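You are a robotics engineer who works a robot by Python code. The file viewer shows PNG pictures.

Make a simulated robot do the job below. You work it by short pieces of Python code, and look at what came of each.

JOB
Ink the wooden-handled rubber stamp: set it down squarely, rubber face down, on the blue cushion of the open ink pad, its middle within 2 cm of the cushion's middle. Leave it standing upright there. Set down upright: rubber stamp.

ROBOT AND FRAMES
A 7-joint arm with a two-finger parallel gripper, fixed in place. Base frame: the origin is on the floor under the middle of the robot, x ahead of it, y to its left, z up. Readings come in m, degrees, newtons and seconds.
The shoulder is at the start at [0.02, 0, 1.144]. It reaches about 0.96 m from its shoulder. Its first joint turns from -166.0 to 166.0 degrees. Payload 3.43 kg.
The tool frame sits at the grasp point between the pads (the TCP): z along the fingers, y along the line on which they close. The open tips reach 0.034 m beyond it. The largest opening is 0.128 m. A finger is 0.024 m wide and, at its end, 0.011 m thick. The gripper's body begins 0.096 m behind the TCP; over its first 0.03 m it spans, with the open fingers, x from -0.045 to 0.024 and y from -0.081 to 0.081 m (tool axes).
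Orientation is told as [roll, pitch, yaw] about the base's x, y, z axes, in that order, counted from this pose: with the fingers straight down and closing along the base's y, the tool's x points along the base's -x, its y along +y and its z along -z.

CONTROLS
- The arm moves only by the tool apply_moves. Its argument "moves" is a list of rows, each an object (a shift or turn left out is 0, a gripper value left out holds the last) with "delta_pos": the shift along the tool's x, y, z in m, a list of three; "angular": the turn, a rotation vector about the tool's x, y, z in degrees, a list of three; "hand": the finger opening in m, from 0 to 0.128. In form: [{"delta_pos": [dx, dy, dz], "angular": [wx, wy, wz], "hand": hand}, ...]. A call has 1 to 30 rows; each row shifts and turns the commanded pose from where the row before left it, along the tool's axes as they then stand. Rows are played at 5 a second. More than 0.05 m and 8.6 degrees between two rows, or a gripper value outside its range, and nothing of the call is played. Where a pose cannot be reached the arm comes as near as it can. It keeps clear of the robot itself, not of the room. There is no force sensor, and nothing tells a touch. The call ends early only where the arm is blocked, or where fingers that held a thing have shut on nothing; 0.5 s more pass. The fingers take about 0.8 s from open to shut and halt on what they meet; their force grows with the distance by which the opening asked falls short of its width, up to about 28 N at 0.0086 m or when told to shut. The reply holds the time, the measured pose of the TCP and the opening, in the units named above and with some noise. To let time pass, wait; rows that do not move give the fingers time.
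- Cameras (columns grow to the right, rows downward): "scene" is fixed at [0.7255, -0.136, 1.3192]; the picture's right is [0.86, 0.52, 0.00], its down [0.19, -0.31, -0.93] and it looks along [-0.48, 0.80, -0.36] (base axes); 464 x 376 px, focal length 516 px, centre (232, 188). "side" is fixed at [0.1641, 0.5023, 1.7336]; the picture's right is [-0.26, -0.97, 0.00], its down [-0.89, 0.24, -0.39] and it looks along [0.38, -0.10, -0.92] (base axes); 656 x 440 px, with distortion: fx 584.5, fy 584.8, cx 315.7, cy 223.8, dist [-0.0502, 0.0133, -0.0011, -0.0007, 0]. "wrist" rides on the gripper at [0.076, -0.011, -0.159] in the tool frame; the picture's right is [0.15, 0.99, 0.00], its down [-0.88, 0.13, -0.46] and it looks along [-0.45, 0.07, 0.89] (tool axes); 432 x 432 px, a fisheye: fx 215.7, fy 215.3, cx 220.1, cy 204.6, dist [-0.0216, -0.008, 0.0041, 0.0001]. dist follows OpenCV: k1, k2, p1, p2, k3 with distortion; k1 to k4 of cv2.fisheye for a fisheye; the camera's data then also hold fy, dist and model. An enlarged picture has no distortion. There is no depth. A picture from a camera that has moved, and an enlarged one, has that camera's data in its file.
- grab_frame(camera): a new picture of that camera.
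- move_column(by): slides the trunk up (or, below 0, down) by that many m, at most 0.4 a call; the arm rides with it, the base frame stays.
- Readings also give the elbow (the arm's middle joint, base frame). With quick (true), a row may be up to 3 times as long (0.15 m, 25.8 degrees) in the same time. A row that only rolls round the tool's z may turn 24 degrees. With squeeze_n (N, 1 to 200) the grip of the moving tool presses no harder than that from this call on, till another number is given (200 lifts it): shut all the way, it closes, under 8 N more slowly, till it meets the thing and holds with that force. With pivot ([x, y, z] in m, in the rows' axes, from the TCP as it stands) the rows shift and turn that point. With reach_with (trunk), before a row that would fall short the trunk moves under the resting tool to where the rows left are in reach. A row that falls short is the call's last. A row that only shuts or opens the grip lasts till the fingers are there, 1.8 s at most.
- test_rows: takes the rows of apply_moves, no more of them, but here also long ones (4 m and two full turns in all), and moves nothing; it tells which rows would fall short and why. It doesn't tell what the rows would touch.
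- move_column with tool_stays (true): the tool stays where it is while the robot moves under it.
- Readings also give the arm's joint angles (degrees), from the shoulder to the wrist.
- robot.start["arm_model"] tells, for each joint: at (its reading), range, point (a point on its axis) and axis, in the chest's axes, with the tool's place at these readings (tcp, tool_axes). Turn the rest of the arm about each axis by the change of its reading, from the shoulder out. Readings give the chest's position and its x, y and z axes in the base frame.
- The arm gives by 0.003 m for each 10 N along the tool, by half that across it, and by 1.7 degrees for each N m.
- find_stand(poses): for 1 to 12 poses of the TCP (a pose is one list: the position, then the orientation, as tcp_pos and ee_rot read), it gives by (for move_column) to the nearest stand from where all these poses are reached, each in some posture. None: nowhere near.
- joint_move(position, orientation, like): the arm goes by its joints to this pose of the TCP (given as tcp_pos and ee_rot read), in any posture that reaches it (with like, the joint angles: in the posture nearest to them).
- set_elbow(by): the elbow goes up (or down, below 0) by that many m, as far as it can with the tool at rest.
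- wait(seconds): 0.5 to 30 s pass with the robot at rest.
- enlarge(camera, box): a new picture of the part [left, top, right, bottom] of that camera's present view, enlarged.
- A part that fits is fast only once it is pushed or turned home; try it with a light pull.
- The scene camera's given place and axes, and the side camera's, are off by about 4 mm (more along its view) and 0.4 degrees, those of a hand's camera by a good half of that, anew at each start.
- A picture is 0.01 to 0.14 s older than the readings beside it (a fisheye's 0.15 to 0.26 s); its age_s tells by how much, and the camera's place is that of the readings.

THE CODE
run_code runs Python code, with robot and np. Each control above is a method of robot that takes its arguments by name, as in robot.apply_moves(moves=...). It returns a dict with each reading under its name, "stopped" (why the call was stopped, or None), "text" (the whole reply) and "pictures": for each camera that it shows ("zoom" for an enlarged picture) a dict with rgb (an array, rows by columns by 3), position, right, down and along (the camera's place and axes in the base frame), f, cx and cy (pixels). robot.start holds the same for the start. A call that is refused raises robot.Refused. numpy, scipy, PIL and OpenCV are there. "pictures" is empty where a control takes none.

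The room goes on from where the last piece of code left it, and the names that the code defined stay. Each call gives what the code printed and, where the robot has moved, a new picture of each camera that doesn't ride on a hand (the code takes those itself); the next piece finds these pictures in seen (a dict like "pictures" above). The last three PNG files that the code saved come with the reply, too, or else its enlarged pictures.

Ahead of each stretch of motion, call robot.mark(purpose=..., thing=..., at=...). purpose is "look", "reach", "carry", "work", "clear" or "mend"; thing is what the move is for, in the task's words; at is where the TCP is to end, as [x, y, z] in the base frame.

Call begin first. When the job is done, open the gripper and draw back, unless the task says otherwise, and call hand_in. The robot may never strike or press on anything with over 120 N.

Request:
begin()

```text
The code runs in /workdir/runs/start0.
time_s: 0.0
tcp_pos: [0.3338, 0.3597, 1.2046]
ee_rot: [0.0, -0.1, -0.1]
finger_gap: 0.1279
joint angles: [-44.5, 14.8, 5.5, 85.2, -1.4, 80.0, 50.0]
elbow: [0.1047, 0.0929, 1.4835]
trunk travel left (down, up): [-0.208, 0.117]
chest position: [-0.0004, -0.0002, 1.1433]
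chest axes: [[1.0, -0.0002, 0.0], [0.0002, 1.0, 0.0], [0.0, 0.0, 1.0]]
at 0 s; pictures: scene, side
```

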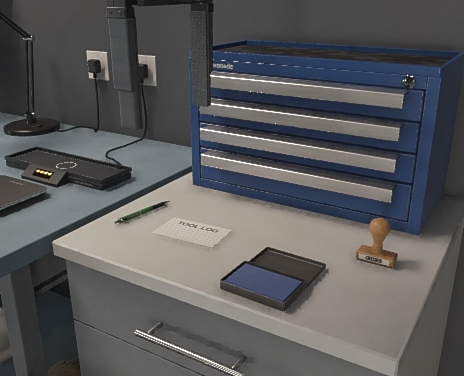

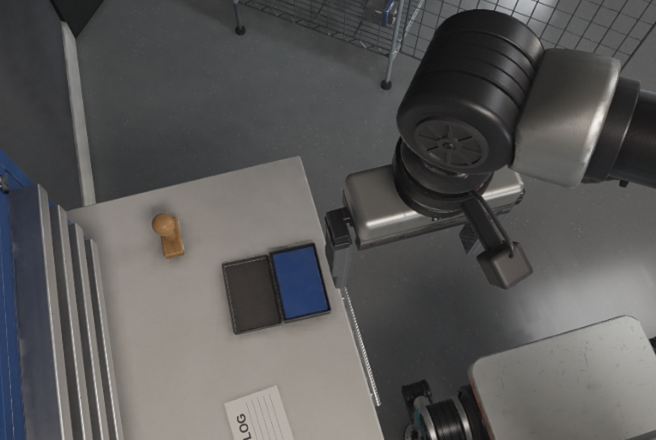

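```python
from PIL import Image
print(robot.start.keys())
print(robot.start['arm_model'])
for k,v in robot.start['pictures'].items():
    print(k,{a:b for a,b in v.items() if a!='rgb'})
z1=robot.enlarge(camera='scene',box=[335,200,420,285])['pictures']['zoom']
z2=robot.enlarge(camera='side',box=[125,195,210,280])['pictures']['zoom']
for z in (z1,z2): print(z['rgb'].shape,{a:b for a,b in z.items() if a!='rgb'})
w=robot.grab_frame(camera='wrist')['pictures']['wrist']
print({a:b for a,b in w.items() if a!='rgb'})
Image.fromarray(z1['rgb']).save('z1.png');Image.fromarray(z2['rgb']).save('z2.png');Image.fromarray(w['rgb']).save('w.png')
```

```text
dict_keys(['stopped', 'text', 'time_s', 'tcp_pos', 'ee_rot', 'finger_gap', 'joint angles', 'elbow', 'trunk travel left (down, up)', 'chest position', 'chest axes', 'pictures', 'arm_model'])
{'at': [-44.45, 14.82, 5.45, 85.24, -1.42, 80.01, 49.98], 'range': [[-164.0, 164.0], [-84.0, 118.0], [-147.0, 147.0], [2.0, 147.0], [-164.0, 164.0], [-115.0, 115.0], [-172.0, 172.0]], 'point': [[0.02, 0.0, -0.15], [0.02, 0.0, 0.0], [0.0397, 0.0193, 0.1044], [0.1081, 0.0912, 0.3389], [0.1837, 0.1799, 0.3549], [0.3344, 0.3593, 0.3136], [0.3344, 0.3593, 0.2436]], 'axis': [[0.0, 0.0, -1.0], [-0.7003, 0.7138, 0.0], [0.1825, 0.1791, 0.9667], [-0.7627, 0.6462, 0.0243], [0.6334, 0.7541, -0.1736], [-0.7657, 0.6432, 0.0], [0.0, 0.0, -1.0]], 'slides': [False, False, False, False, False, False, False], 'tcp': [0.3344, 0.3593, 0.0626], 'tool_axes': [[-1.0, 0.0002, 0.0], [0.0002, 1.0, 0.0], [0.0, 0.0, -1.0]]}
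scene {'position': array([ 0.7255, -0.136 ,  1.3192]), 'right': array([0.8551, 0.5184, 0.    ]), 'down': array([ 0.1869, -0.3082, -0.9328]), 'along': array([-0.4836,  0.7976, -0.3605]), 'f': 516.5, 'cx': 232.0, 'cy': 188.0, 'age_s': 0.055}
wrist {'position': array([0.2569, 0.3481, 1.3665]), 'right': array([-1.459e-01,  9.893e-01, -3.000e-04]), 'down': array([0.8807, 0.13  , 0.4556]), 'along': array([ 0.4507,  0.0662, -0.8902]), 'f': 215.7, 'cx': 220.1, 'cy': 204.6, 'fy': 215.3, 'dist': array([-0.0216, -0.008 ,  0.0041,  0.0001]), 'model': 'fisheye', 'age_s': 0.223}
side {'position': array([0.1641, 0.5023, 1.7336]), 'right': array([-0.2614, -0.9652,  0.    ]), 'down': array([-0.8884,  0.2406, -0.391 ]), 'along': array([ 0.3774, -0.1022, -0.9204]), 'f': 584.5, 'cx': 315.7, 'cy': 223.8, 'fy': 584.8, 'dist': array([-0.0502,  0.0133, -0.0011, -0.0007,  0.    ]), 'model': 'radial', 'age_s': 0.091}
(376, 464, 3) {'position': array([ 0.7255, -0.136 ,  1.3192]), 'right': array([0.8551, 0.5184, 0.    ]), 'down': array([ 0.1869, -0.3082, -0.9328]), 'along': array([-0.4836,  0.7976, -0.3605]), 'f': 2284.9, 'cx': -411.6, 'cy': -53.1, 'age_s': 0.055}
(444, 656, 3) {'position': array([0.1641, 0.5023, 1.7336]), 'right': array([-0.2614, -0.9652,  0.    ]), 'down': array([-0.8884,  0.2406, -0.391 ]), 'along': array([ 0.3774, -0.1022, -0.9204]), 'f': 3037.9, 'cx': 1101.3, 'cy': 149.8, 'age_s': 0.091}
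{'position': array([0.2569, 0.3481, 1.3665]), 'right': array([-1.459e-01,  9.893e-01, -3.000e-04]), 'down': array([0.8807, 0.13  , 0.4556]), 'along': array([ 0.4507,  0.0662, -0.8902]), 'f': 215.7, 'cx': 220.1, 'cy': 204.6, 'fy': 215.3, 'dist': array([-0.0216, -0.008 ,  0.0041,  0.0001]), 'model': 'fisheye', 'age_s': 0.223}
at 0 s; pictures: z1.png, z2.png, w.png
```

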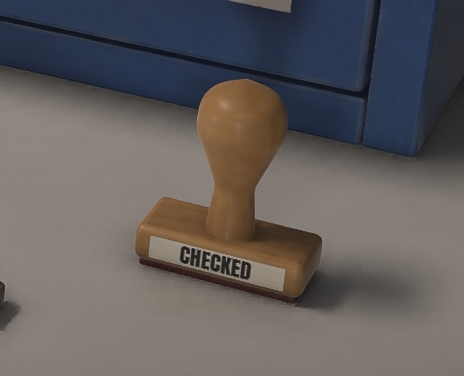

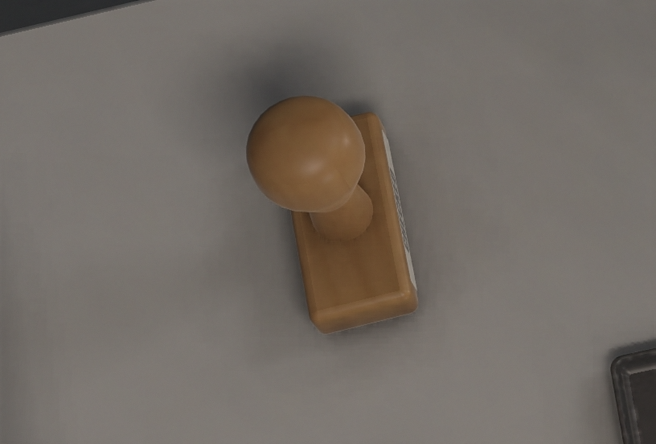

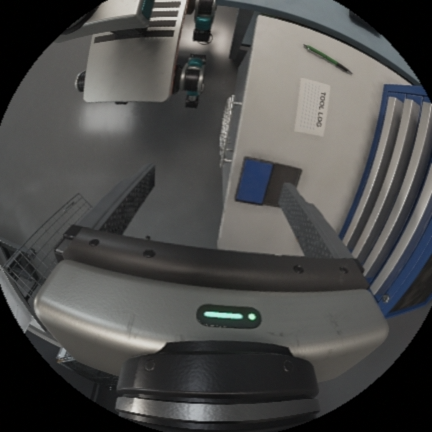

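```python
z3=robot.enlarge(camera='scene',box=[212,230,336,326])['pictures']['zoom']
z4=robot.enlarge(camera='side',box=[205,232,350,342])['pictures']['zoom']
z5=robot.enlarge(camera='wrist',box=[220,135,320,235])['pictures']['zoom']
def sv(z,n,s=2):
    im=Image.fromarray(z['rgb']); im.resize((im.width*s,im.height*s),Image.BICUBIC).save(n)
sv(z3,'z3.png');sv(z4,'z4.png');sv(z5,'z5.png')
for z in (z3,z4,z5): print(z['rgb'].shape,{a:b for a,b in z.items() if a!='rgb'})
```

```text
(376, 464, 3) {'position': array([ 0.7255, -0.136 ,  1.3192]), 'right': array([0.8551, 0.5184, 0.    ]), 'down': array([ 0.1869, -0.3082, -0.9328]), 'along': array([-0.4836,  0.7976, -0.3605]), 'f': 1932.8, 'cx': 74.8, 'cy': -148.8, 'age_s': 0.055}
(444, 656, 3) {'position': array([0.1641, 0.5023, 1.7336]), 'right': array([-0.2614, -0.9652,  0.    ]), 'down': array([-0.8884,  0.2406, -0.391 ]), 'along': array([ 0.3774, -0.1022, -0.9204]), 'f': 2347.3, 'cx': 481.9, 'cy': -33.1, 'age_s': 0.091}
(432, 432, 3) {'position': array([0.2569, 0.3481, 1.3665]), 'right': array([-1.459e-01,  9.893e-01, -3.000e-04]), 'down': array([0.8807, 0.13  , 0.4556]), 'along': array([ 0.4507,  0.0662, -0.8902]), 'f': 821.9, 'cx': 0.3, 'cy': 302.6, 'age_s': 0.223}
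at 0 s; pictures: z3.png, z4.png, z5.png
```

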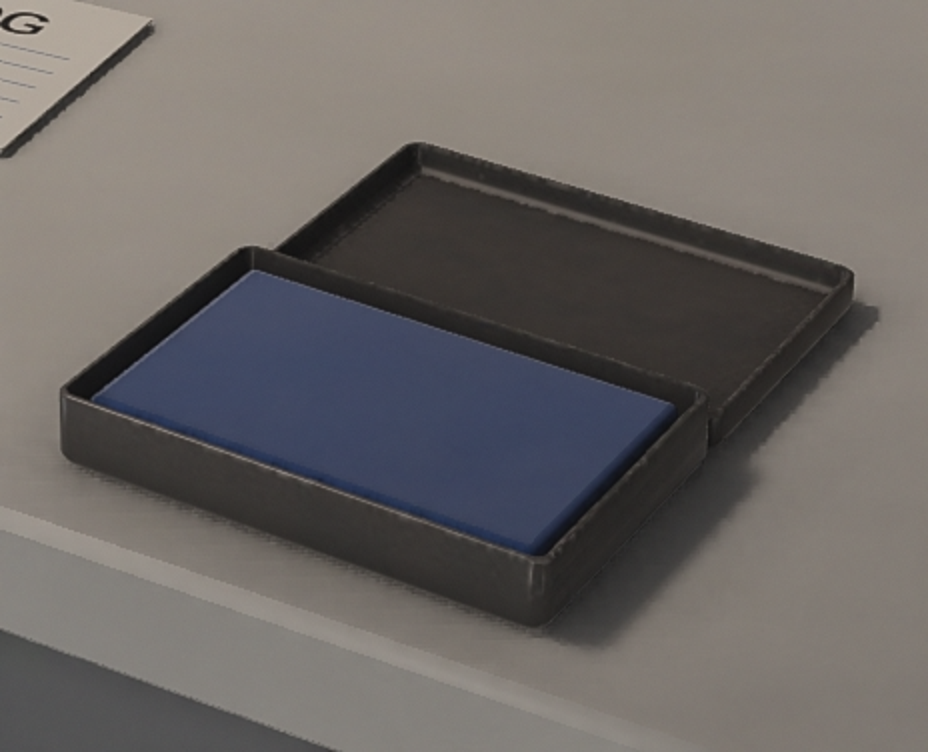

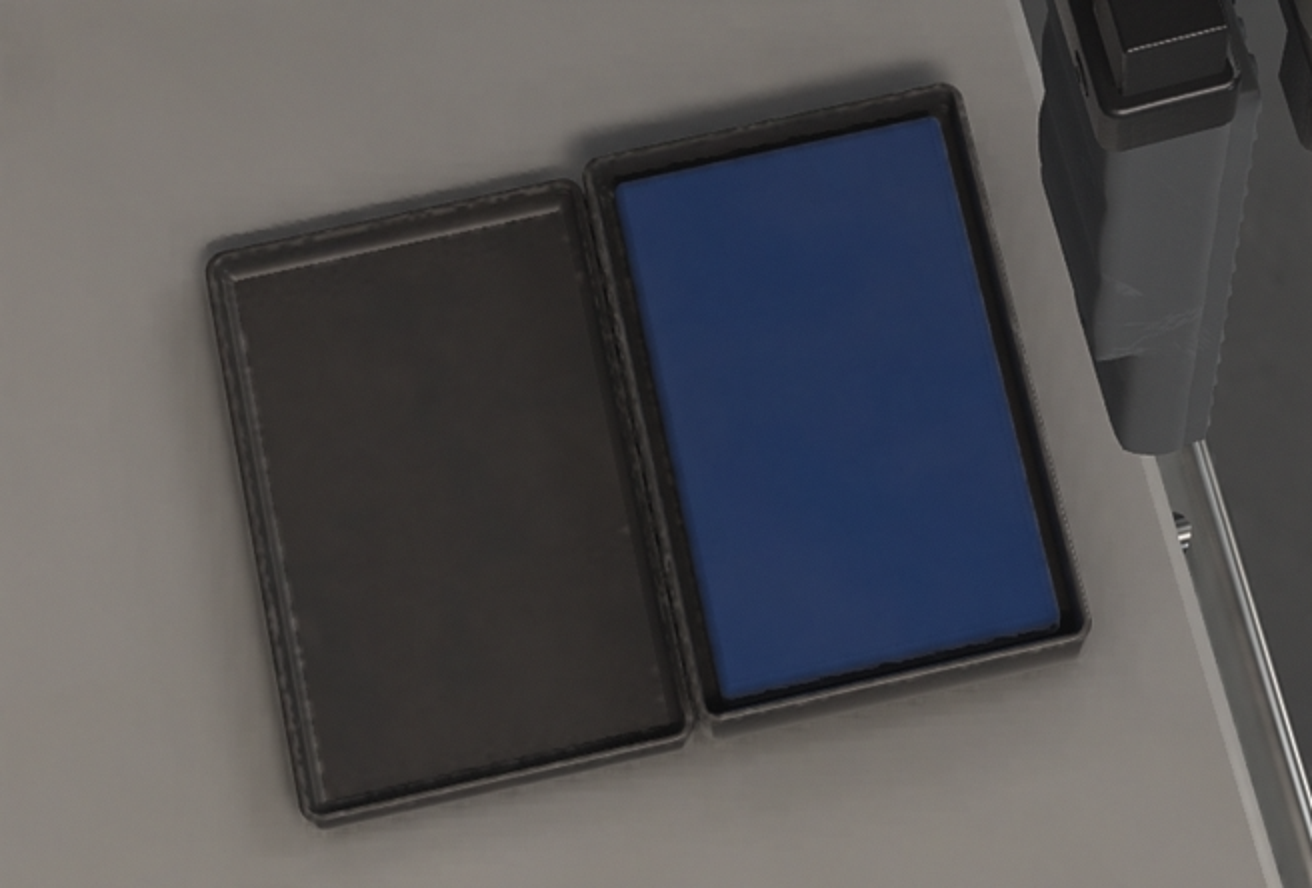

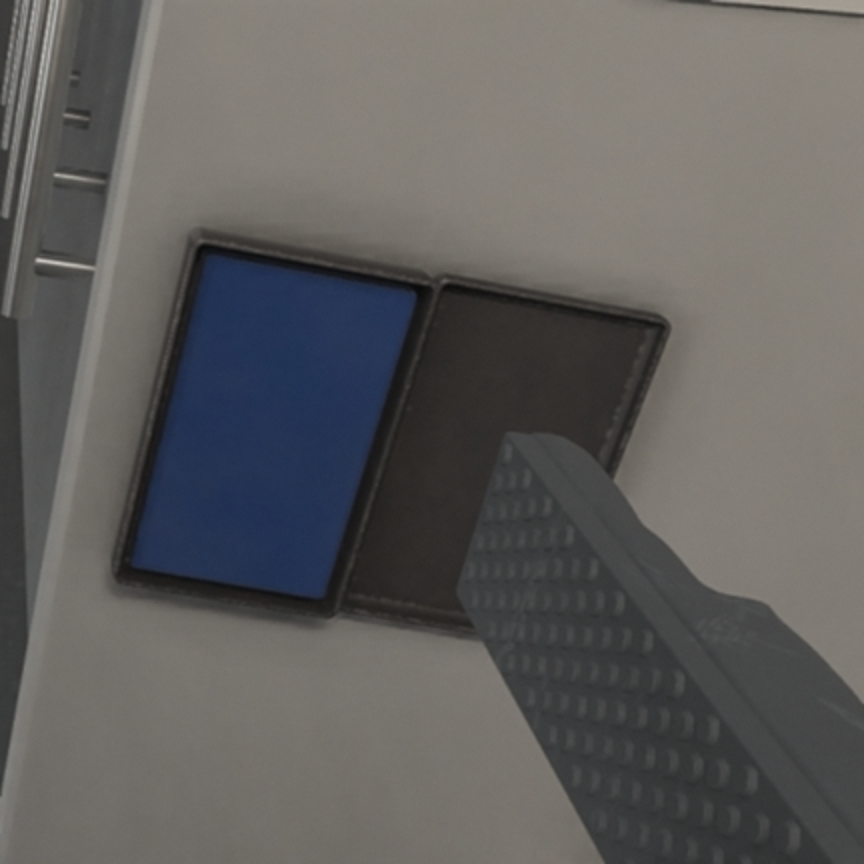

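```python
def ray(c,u,v,s=1):
    u=(u)/s; v=(v)/s
    d=c['along']+c['right']*(u-c['cx'])/c['f']+c['down']*(v-c['cy'])/c.get('fy',c['f'])
    return np.array(c['position']),d/np.linalg.norm(d)
def tri(rs):
    A=np.zeros((3,3));b=np.zeros(3)
    for p,d in rs:
        M=np.eye(3)-np.outer(d,d);A+=M;b+=M@p
    x=np.linalg.solve(A,b)
    return x,[round(float(np.linalg.norm(np.cross(x-p,d))),4) for p,d in rs]
def onz(r,z):
    p,d=r;return p+d*(z-p[2])/d[2]
def proj(c,P):
    q=np.array(P)-c['position'];w=q@c['along']
    return np.array([c['cx']+c['f']*(q@c['right'])/w,c['cy']+c.get('fy',c['f'])*(q@c['down'])/w])
np.set_printoptions(precision=4,suppress=True)
sc=[(92,399),(256,268),(677,404),(535,546)]
sd=[(1059,622),(724,698),(615,184),(938,116)]
wr=[(204,251),(417,291),(325,599),(131,567)]
C=[]
for a,b,c in zip(sc,sd,wr):
    r=[ray(z3,*a,2),ray(z4,*b,2),ray(z5,*c,2)]
    print(tri(r),tri(r[:2]),tri([r[0],r[2]]))
    C.append(tri(r)[0])
C=np.array(C);print(C.mean(0),C[3]-C[0],C[2]-C[1],C[1]-C[0],C[2]-C[3])
print('knob',tri([ray(z1,242.5,122),ray(z2,306,154)]))
print('neck base',tri([ray(z1,231,229),ray(z2,342,211)]))
print('base -x,-y top',tri([ray(z1,138,226),ray(z2,411,290)]))
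print('base -x,+y top',tri([ray(z1,162,197),ray(z2,314,312)]))
print('base +x,-y top',tri([ray(z1,304,266),ray(z2,375,114)]))
```

```text
(array([0.3688, 0.4267, 0.9117]), [0.0024, 0.0032, 0.0046]) (array([0.3681, 0.43  , 0.9114]), [0.0007, 0.0007]) (array([0.3701, 0.4234, 0.9145]), [0.0027, 0.0027])
(array([0.3711, 0.4884, 0.9119]), [0.0025, 0.0029, 0.0043]) (array([0.3704, 0.4914, 0.912 ]), [0.0009, 0.0009]) (array([0.3724, 0.4849, 0.9147]), [0.0026, 0.0026])
(array([0.47  , 0.4846, 0.9125]), [0.0018, 0.0025, 0.0035]) (array([0.4695, 0.4872, 0.9125]), [0.0006, 0.0006]) (array([0.4706, 0.4816, 0.9148]), [0.0019, 0.0019])
(array([0.4677, 0.4232, 0.9134]), [0.0025, 0.0027, 0.0038]) (array([0.4672, 0.4261, 0.913 ]), [0.0012, 0.0012]) (array([0.4686, 0.4207, 0.9156]), [0.0025, 0.0025])
[0.4194 0.4557 0.9124] [ 0.0989 -0.0034  0.0017] [ 0.0989 -0.0038  0.0006] [0.0023 0.0617 0.0002] [ 0.0023  0.0613 -0.0008]
knob (array([0.5384, 0.6294, 0.9602]), [0.0009, 0.0009])
neck base (array([0.5388, 0.6293, 0.9166]), [0.0008, 0.0008])
base -x,-y top (array([0.5089, 0.6141, 0.9167]), [0.0003, 0.0003])
base -x,+y top (array([0.5093, 0.6419, 0.9167]), [0.0, 0.0])
base +x,-y top (array([0.5683, 0.6155, 0.9157]), [0.0019, 0.0019])
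at 0 s; pictures: none, as the robot has not moved
```

```python
z1=robot.enlarge(camera='scene',box=[340,212,416,274])['pictures']['zoom']
z2=robot.enlarge(camera='side',box=[115,198,224,272])['pictures']['zoom']
sv(z1,'z1.png',3);sv(z2,'z2.png',2)
z6=robot.enlarge(camera='side',box=[0,130,440,440])['pictures']['zoom']
sv(z6,'z6.png',2)
```

```text
at 0 s; pictures: z1.png, z2.png, z6.png
```

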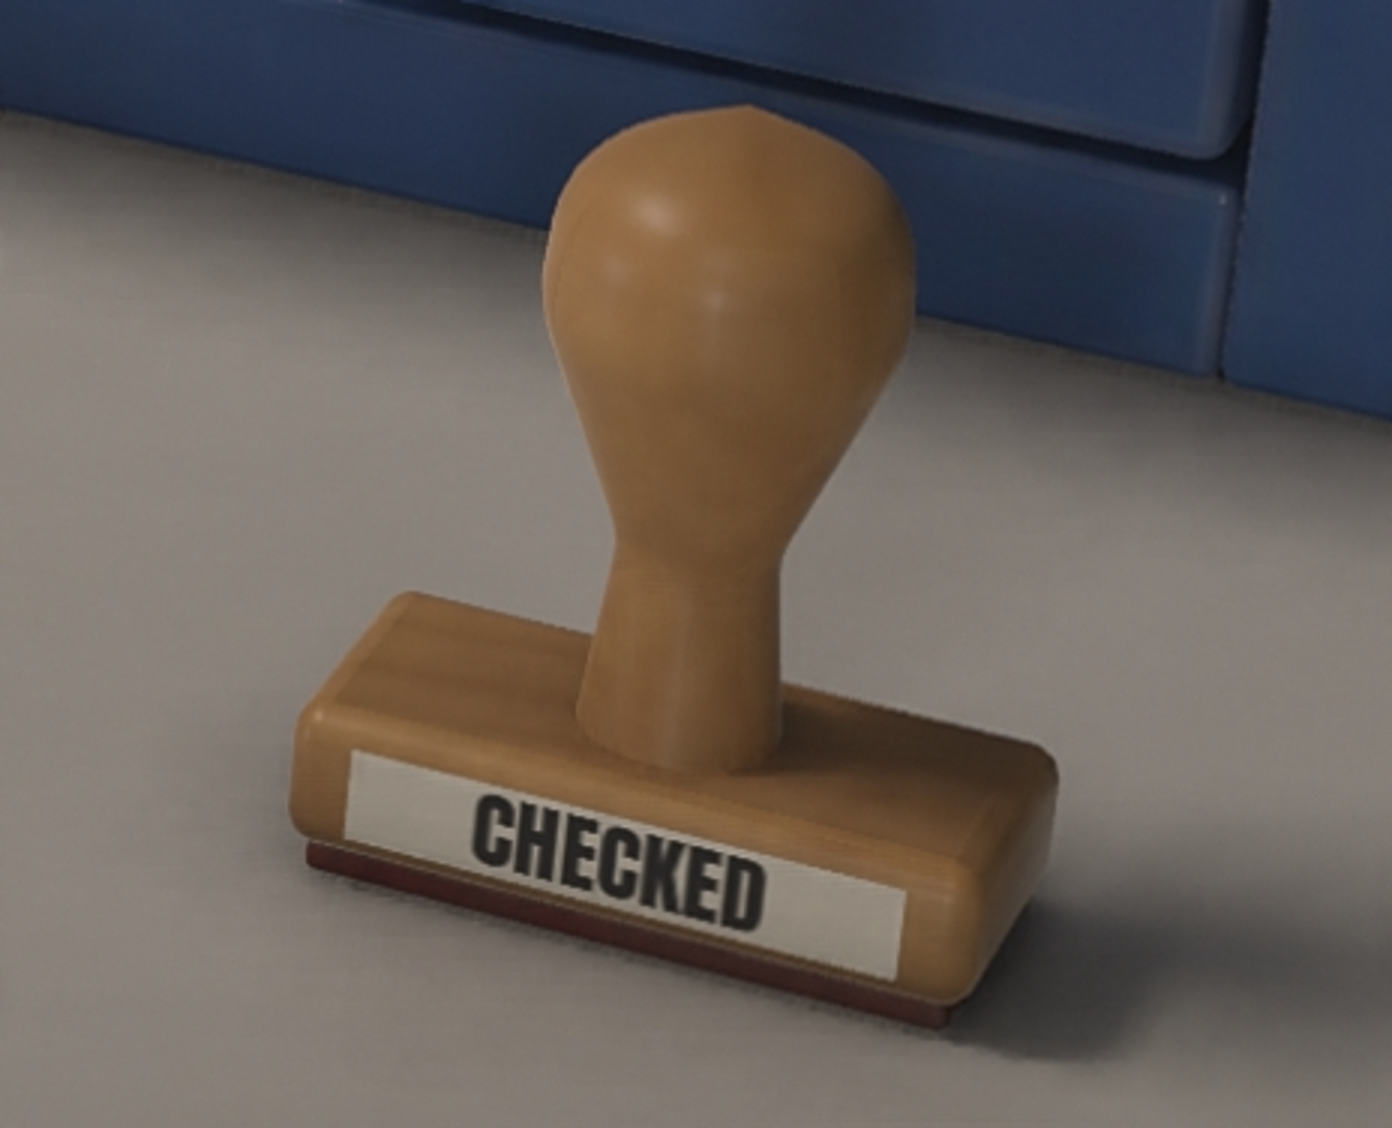

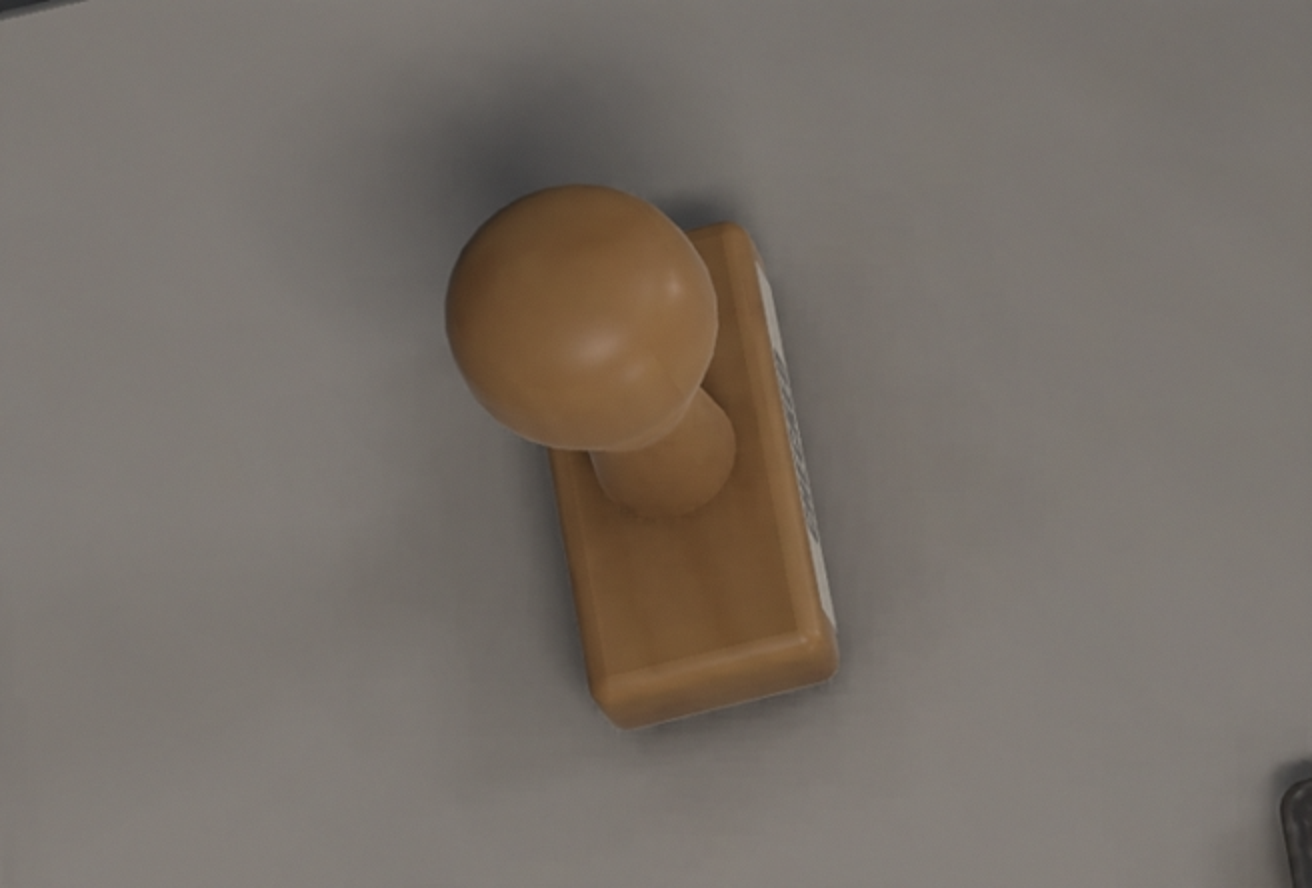

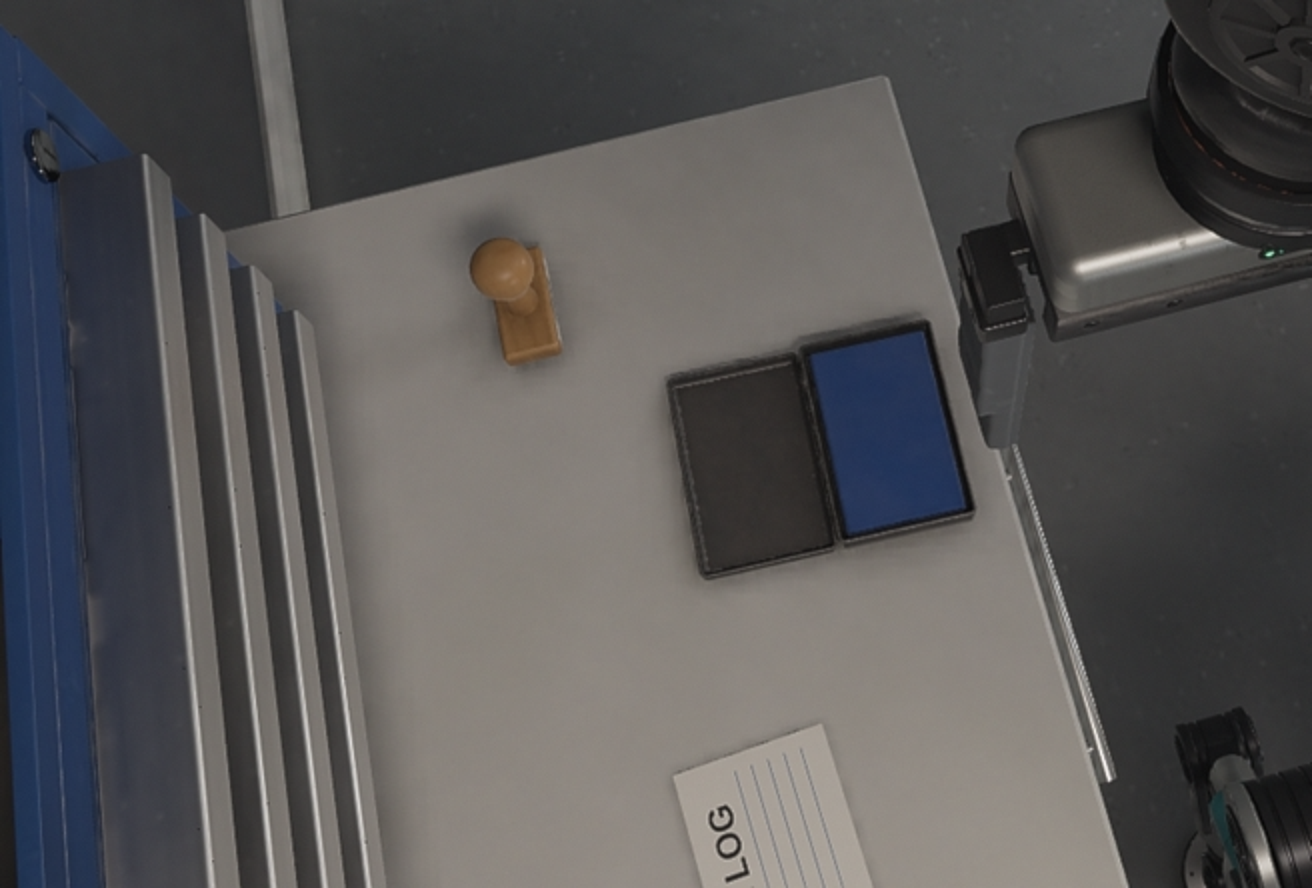

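```python
S=robot.start['pictures']['scene']
print('knob',tri([ray(z1,729,275,3),ray(z2,581,316,2)]))
print('neck base',tri([ray(z1,679,718,3),ray(z2,665,448,2)]))
print('top inner -x -y',tri([ray(z1,335,700,3),ray(z2,797,629,2)]))
print('top inner -x +y',tri([ray(z1,418,594,3),ray(z2,607,674,2)]))
print('label -x top',tri([ray(z1,352,749,3),ray(z2,822,607,2)]))
print('label -x bot',tri([ray(z1,344,838,3),ray(z2,835,630,2)]))
print('label +x top',tri([ray(z1,906,890,3),ray(z2,756,259,2)]))
print('label edge heading side',onz(ray(z2,822,607,2),.913),onz(ray(z2,756,259,2),.913))
print('label edge heading scene',onz(ray(z1,352,749,3),.913),onz(ray(z1,906,890,3),.913))
print('edge',onz(ray(z2,549,452,2),.914),onz(ray(z2,590,690,2),.914))
def ony(r,y):
    p,d=r;return p+d*(y-p[1])/d[1]
print('rubber bottom',ony(ray(z1,307,866,3),.616),ony(ray(z1,945,1030,3),.616))
print('top',ony(ray(z1,748,106,3),.629),'waist',ony(ray(z1,698,545,3),.629))
d=np.linalg.norm(np.array([.5385,.629,.96])-z1['position']);print('knob dia',371/3/z1['f']*((np.array([.5385,.629,.96])-z1['position'])@z1['along']),271/2/z2['f']*((np.array([.5385,.629,.96])-z2['position'])@z2['along']))
print('card corner',tri([ray(z3,152,19,2),ray(z6,673,775,2)]),tri([ray(z3,0,153,2),ray(z6,822,724,2)]))
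print('pad bottom corner',tri([ray(z3,63,457,2),ray(z4,1082,652,2)]))
print('pad rim corner',tri([ray(z3,62,391,2),ray(z4,1089,632,2)]),tri([ray(z3,545,563,2),ray(z4,957,86,2)]))
print('top handle end',tri([ray(S,404,94),ray(z6,145,154,2)]))
print('low handle end',tri([ray(S,392,190),ray(z6,298,310,2)]))
print('lock',tri([ray(S,409,82),ray(z6,42,155,2)]))
```

```text
knob (array([0.5383, 0.6293, 0.961 ]), [0.0009, 0.0009])
neck base (array([0.5385, 0.6291, 0.9172]), [0.0007, 0.0007])
top inner -x -y (array([0.5105, 0.6174, 0.9166]), [0.0009, 0.0009])
top inner -x +y (array([0.5105, 0.6412, 0.9168]), [0.0008, 0.0008])
label -x top (array([0.5135, 0.6142, 0.914 ]), [0.0007, 0.0007])
label -x bot (array([0.5137, 0.6143, 0.905 ]), [0.0006, 0.0006])
label +x top (array([0.5631, 0.6141, 0.9138]), [0.001, 0.001])
label edge heading side [0.5132 0.6139 0.913 ] [0.5625 0.6137 0.913 ]
label edge heading scene [0.5134 0.6169 0.913 ] [0.5634 0.6169 0.913 ]
edge [0.5426 0.6435 0.914 ] [0.5094 0.6437 0.914 ]
rubber bottom [0.5107 0.616  0.9006] [0.5684 0.616  0.9009]
top [0.5391 0.629  0.9781] waist [0.5391 0.629  0.9351]
knob dia 0.03277073102420856 0.03268753752727064
card corner (array([0.2789, 0.6015, 0.9021]), [0.0001, 0.0001]) (array([0.2837, 0.526 , 0.9003]), [0.0, 0.0])
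pad bottom corner (array([0.3643, 0.426 , 0.899 ]), [0.0002, 0.0002])
pad rim corner (array([0.3641, 0.4255, 0.9143]), [0.0006, 0.0006]) (array([0.4717, 0.4212, 0.9137]), [0.0011, 0.0011])
top handle end (array([0.5289, 0.7243, 1.1582]), [0.0018, 0.0018])
low handle end (array([0.5284, 0.7235, 0.9912]), [0.0015, 0.0015])
lock (array([0.5281, 0.756 , 1.1734]), [0.0009, 0.0009])
at 0 s; pictures: none, as the robot has not moved
```

```python
from scipy.spatial.transform import Rotation as Rot, Slerp
R0=np.diag([-1.,1,-1])
def Rm(rpy): return Rot.from_euler('xyz',rpy,degrees=True).as_matrix()@R0
def rpy(R): return Rot.from_matrix(R@R0.T).as_euler('xyz',degrees=True)
def rows_from(p,R,poses,hands=None):
    rows=[]
    for i,(q,Q) in enumerate(poses):
        r={'delta_pos':(R.T@(q-p)).tolist(),'angular':Rot.from_matrix(R.T@Q).as_rotvec(degrees=True).tolist()}
        if hands is not None and hands[i] is not None: r['hand']=float(hands[i])
        rows.append(r);p,R=q,Q
    return rows
def ease(n): 
    t=np.arange(1,n+1)/n; return t*t*(3-2*t)
def line(p,R,q,Q,n):
    sl=Slerp([0,1],Rot.from_matrix([R,Q]))
    return [(p+(q-p)*s,sl(s).as_matrix()) for s in ease(n)]
knob=np.array([0.5385,0.6285,0.961])
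Rg=Rm([0,-42,58])
pre=knob-0.085*Rg[:,2]
p0=np.array(robot.start['tcp_pos']);Rs=Rm(robot.start['ee_rot'])
place=np.array([0.419,0.457,0.973]);Rp=Rm([0,-42,56])
print(pre,Rg)
print(robot.test_rows(moves=rows_from(p0,Rs,[(pre,Rg),(knob,Rg),(knob+[0,0,.05],Rg),(place+[0,0,.04],Rp),(place,Rp),(place-0.1*Rp[:,2],Rp)]))['text'])
print(robot.find_stand(poses=[list(knob)+[0,-42,58],list(place)+[0,-42,56]])['text'])
```

```text
[0.5084 0.5803 1.0242] [[-0.3938 -0.848   0.3546]
 [-0.6302  0.5299  0.5675]
 [-0.6691  0.     -0.7431]]
every row is in reach
by: 0.0
at 0 s; pictures: scene, side
```

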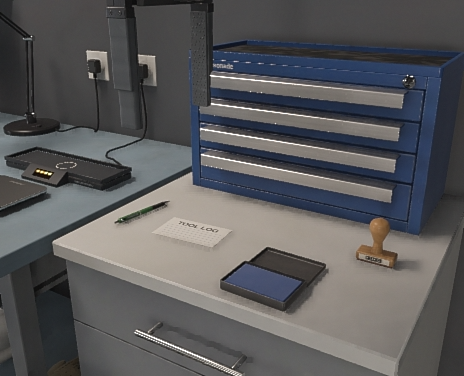

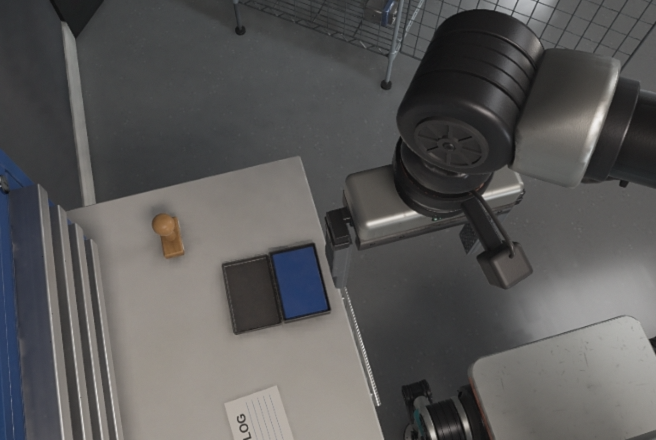

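```python
n=15
poses=line(p0,Rs,pre,Rg,n)
hands=[0.128-(0.128-0.068)*(i+1)/n for i in range(n)]
rows=rows_from(p0,Rs,poses,hands)
print(max(np.linalg.norm(r['delta_pos']) for r in rows),max(np.linalg.norm(r['angular']) for r in rows))
t=robot.test_rows(moves=rows)['text'];print(t)
def show(r): print({k:r[k] for k in ('stopped','time_s','tcp_pos','ee_rot','finger_gap','joint angles','elbow')})
if 'every row' in t:
    robot.mark(purpose='reach',thing='rubber stamp',at=knob.tolist())
    r=robot.apply_moves(moves=rows);show(r)
    cp,cR=pre.copy(),Rg.copy()
    w=robot.grab_frame(camera='wrist')['pictures']['wrist'];sv(w,'w.png')
    zw=robot.enlarge(camera='wrist',box=[150,150,300,300])['pictures']['zoom'];sv(zw,'zw.png')
    zs=robot.enlarge(camera='scene',box=[280,140,440,280])['pictures']['zoom'];sv(zs,'zs.png')
    print(proj(zw,knob)*2)
```

```text
0.033368562512574265 7.044231459565079
every row is in reach
{'stopped': None, 'time_s': 3.6, 'tcp_pos': [0.5098, 0.5799, 1.0261], 'ee_rot': [0.0, -42.0, 58.1], 'finger_gap': 0.0678, 'joint angles': [-35.4, 46.6, 19.7, 78.0, -17.1, 16.2, 0.4], 'elbow': [0.2423, 0.1755, 1.3648]}
[408.8504 112.9135]
at 4 s; pictures: scene, side, w.png, zw.png, zs.png
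```

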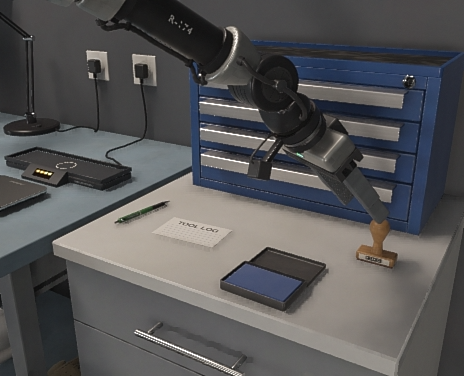

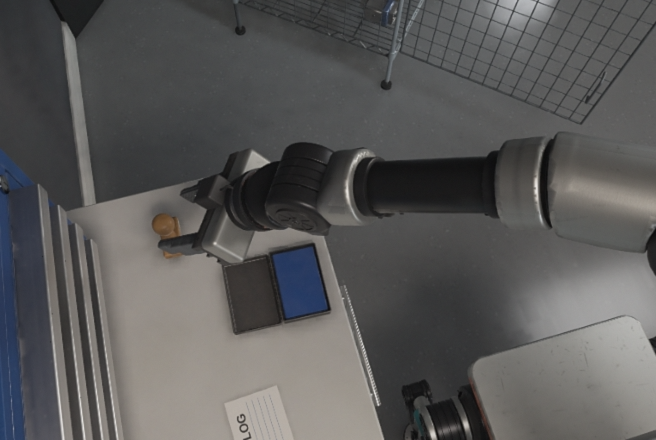

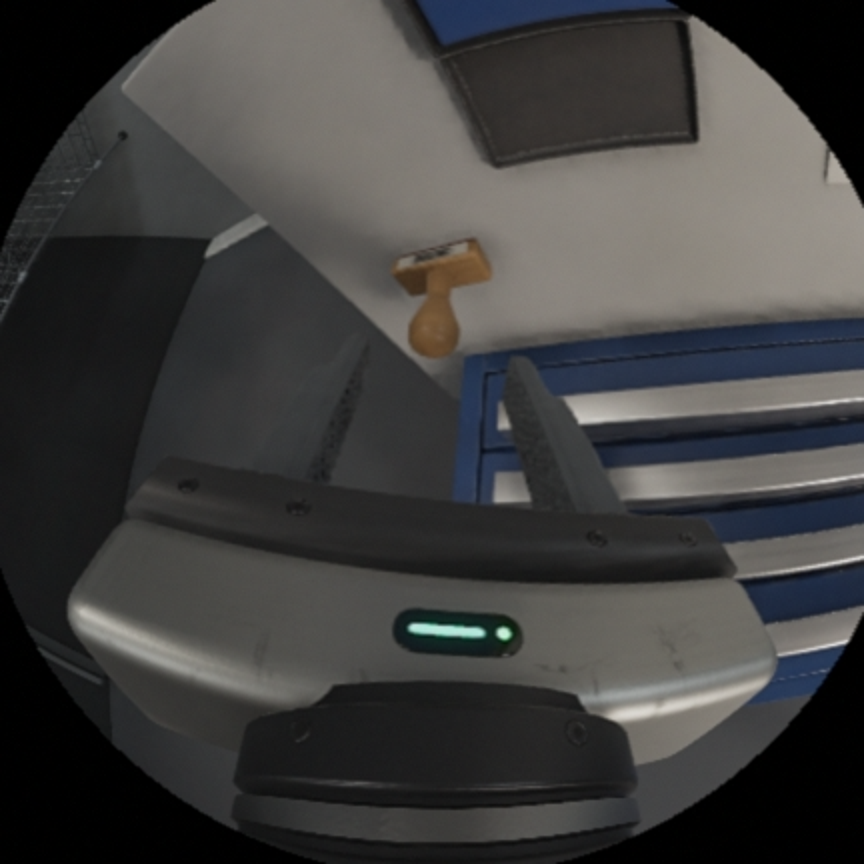

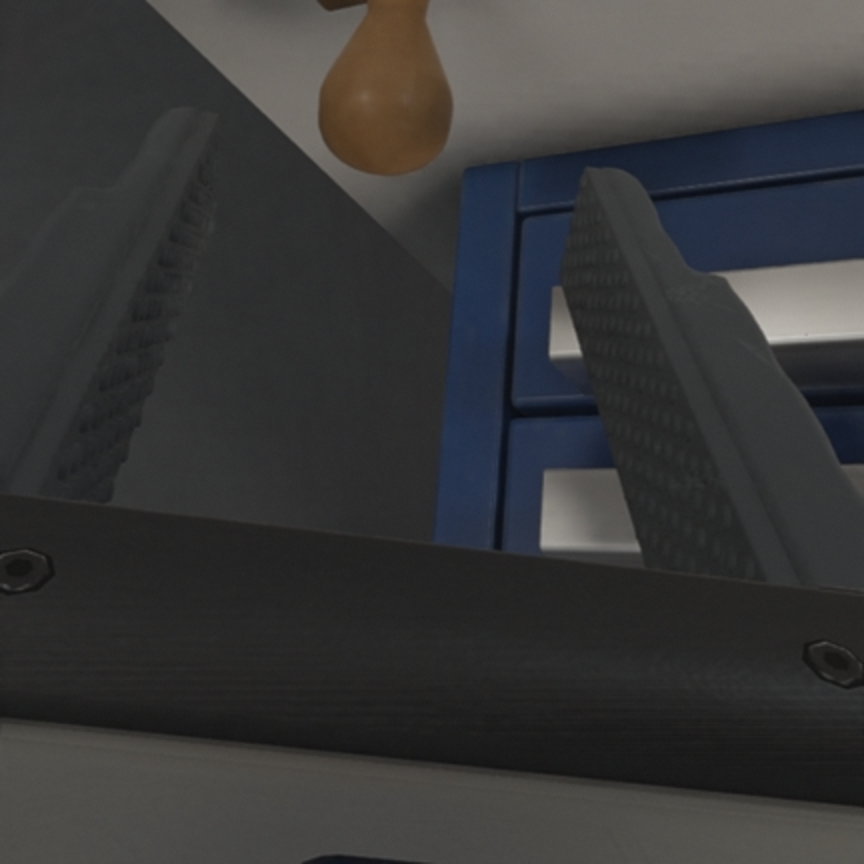

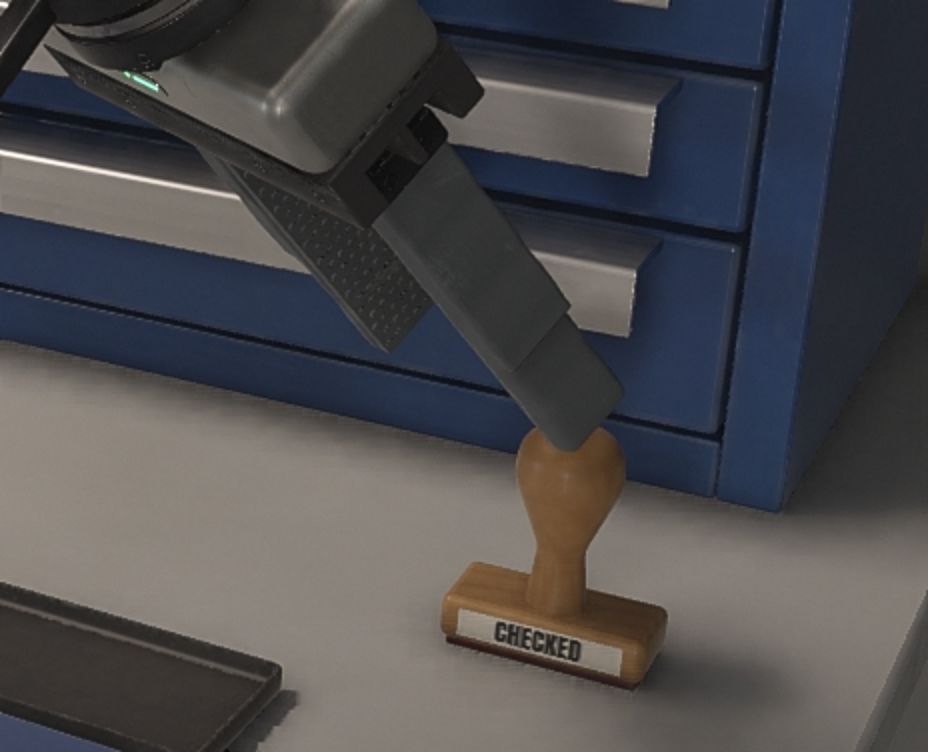

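```python
tp=np.array(r['tcp_pos']);tR=Rm(r['ee_rot'])
zd=robot.enlarge(camera='side',box=[120,170,270,270])['pictures']['zoom']
from PIL import ImageDraw
def overlay(z,pts,n,s=2):
    im=Image.fromarray(z['rgb']);im=im.resize((im.width*s,im.height*s),Image.BICUBIC)
    im=im.point(lambda v:int(255*(v/255)**0.7))
    d=ImageDraw.Draw(im)
    for P in pts:
        u,v=proj(z,P)*s;d.ellipse([u-2,v-2,u+2,v+2],fill=(255,0,0))
    im.save(n)
tips=[tp+tR@np.array([sx*.012,sy*.034,.034]) for sy in(-1,1) for sx in(1,-1)]
for z,nm in((zw,'zw.png'),(zs,'zs.png'),(zd,'zd.png')):
    overlay(z,tips+[knob],nm);print(nm,z['f'],[proj(z,P)*2 for P in tips+[knob]])
print(zw['position'],tp+tR@np.array([.076,-.011,-.159]))
```

```text
zw.png 548.6 [array([228.0069, 116.6572]), array([218.6548, 235.8615]), array([591.4424, 168.2355]), array([564.0703, 282.4075]), array([408.8504, 112.9135])]
zs.png 1387.2 [array([548.3281, 445.7085]), array([603.753 , 381.0332]), array([392.4205, 359.5127]), array([444.3873, 299.4323]), array([567.2853, 470.4298])]
zd.png 2538.0 [array([662.2969, 274.7024]), array([538.1461, 202.1725]), array([503.3371, 651.7858]), array([372.5349, 583.0606]), array([380.1394, 474.7924])]
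[0.4326 0.4343 1.0938] [0.4331 0.4358 1.0934]
at 4 s; pictures: zw.png, zs.png, zd.png
```

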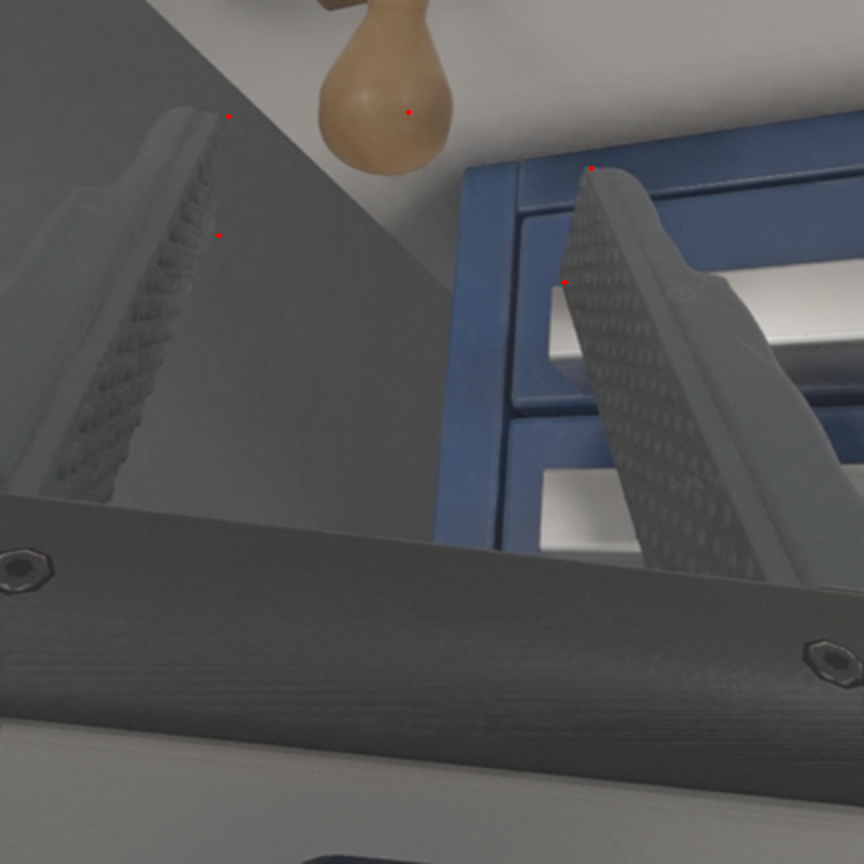

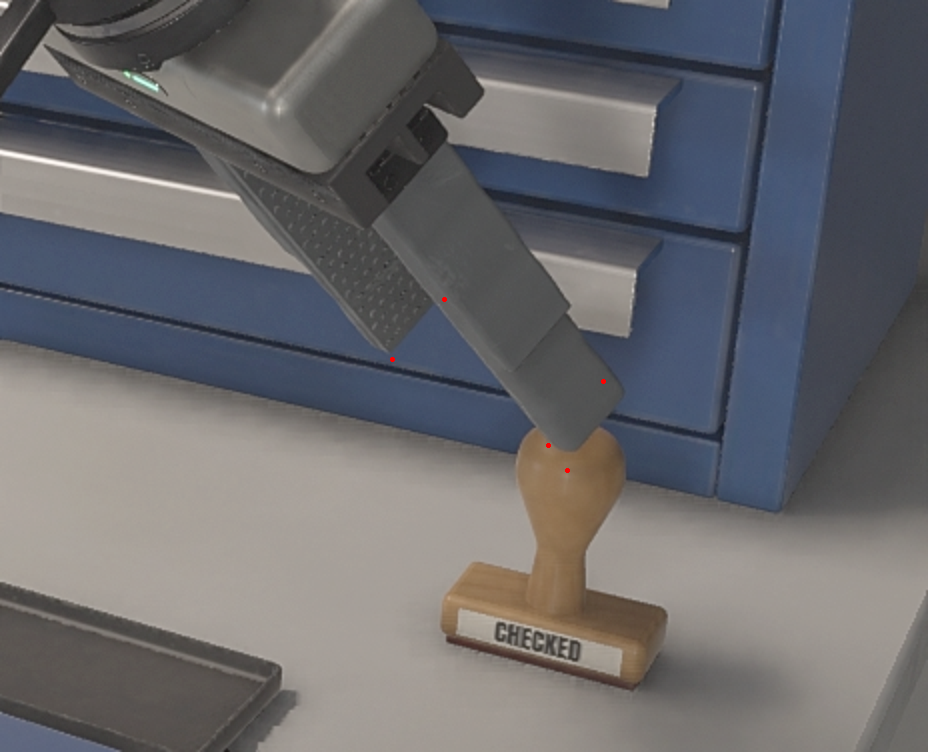

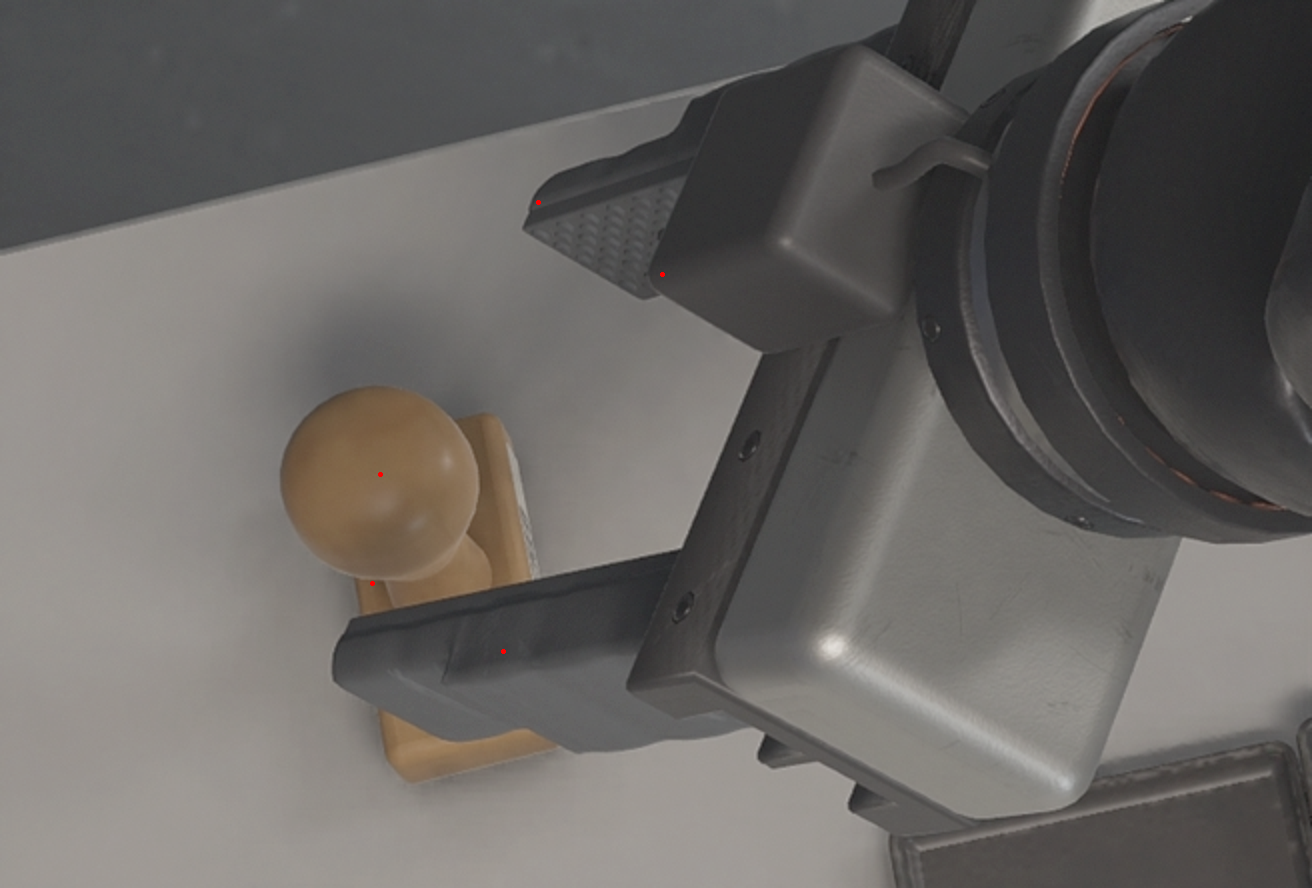

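```python
rs=[ray(zw,393,112,2),ray(zs,576,478,2),ray(zd,397,452,2)]
print(tri(rs),tri(rs[:2]),tri(rs[1:]),tri(rs[::2]))
k2=tri(rs)[0];print(tR.T@(k2-tp), k2-knob)
```

```text
(array([0.5417, 0.6255, 0.9611]), [0.0009, 0.0006, 0.0004]) (array([0.5418, 0.6269, 0.9605]), [0.0006, 0.0006]) (array([0.542 , 0.6252, 0.9606]), [0.0, 0.0]) (array([0.5409, 0.6249, 0.9625]), [0.0002, 0.0002])
[ 0.0022 -0.003   0.0855] [ 0.0032 -0.003   0.0001]
at 4 s; pictures: none, as the robot has not moved
```

```python
knob=np.array([0.5415,0.6256,0.961])
cp=np.array([0.5094,0.5799,1.0258])
robot.mark(purpose='reach',thing='rubber stamp',at=knob.tolist())
r=robot.apply_moves(moves=rows_from(cp,cR,line(cp,cR,knob,cR,7)));show(r)
cp=knob.copy()
tp=np.array(r['tcp_pos']);tR=Rm(r['ee_rot'])
zw=robot.enlarge(camera='wrist',box=[145,120,295,270])['pictures']['zoom']
zs=robot.enlarge(camera='scene',box=[320,185,440,285])['pictures']['zoom']
zd=robot.enlarge(camera='side',box=[100,170,250,270])['pictures']['zoom']
tips=[tp+tR@np.array([sx*.012,sy*.034,.034]) for sy in(-1,1) for sx in(1,-1)]
for z,nm in((zw,'zw.png'),(zs,'zs.png'),(zd,'zd.png')):
    overlay(z,tips+[tp],nm);print(nm,z['f'],[proj(z,P)*2 for P in tips+[tp]])
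```

```text
{'stopped': None, 'time_s': 5.5, 'tcp_pos': [0.5396, 0.6253, 0.9601], 'ee_rot': [-0.1, -41.9, 58.2], 'finger_gap': 0.0678, 'joint angles': [-39.0, 60.9, 18.6, 61.2, -18.0, 18.6, -1.0], 'elbow': [0.2741, 0.2189, 1.2877]}
zw.png 558.6 [array([261.5135, 295.4073]), array([251.4757, 417.8914]), array([633.9829, 348.6322]), array([605.387 , 465.8078]), array([441.3324, 463.2836])]
zs.png 1942.1 [array([604.622 , 523.9281]), array([677.503 , 437.9639]), array([386.3546, 394.4917]), array([454.9627, 314.3546]), array([458.5725, 330.8245])]
zd.png 2532.2 [array([621.8828, 348.8653]), array([504.2424, 283.3512]), array([469.6731, 698.07  ]), array([346.2217, 635.8464]), array([575.1158, 466.3952])]
at 5 s; pictures: scene, side, zw.png, zs.png, zd.png
```

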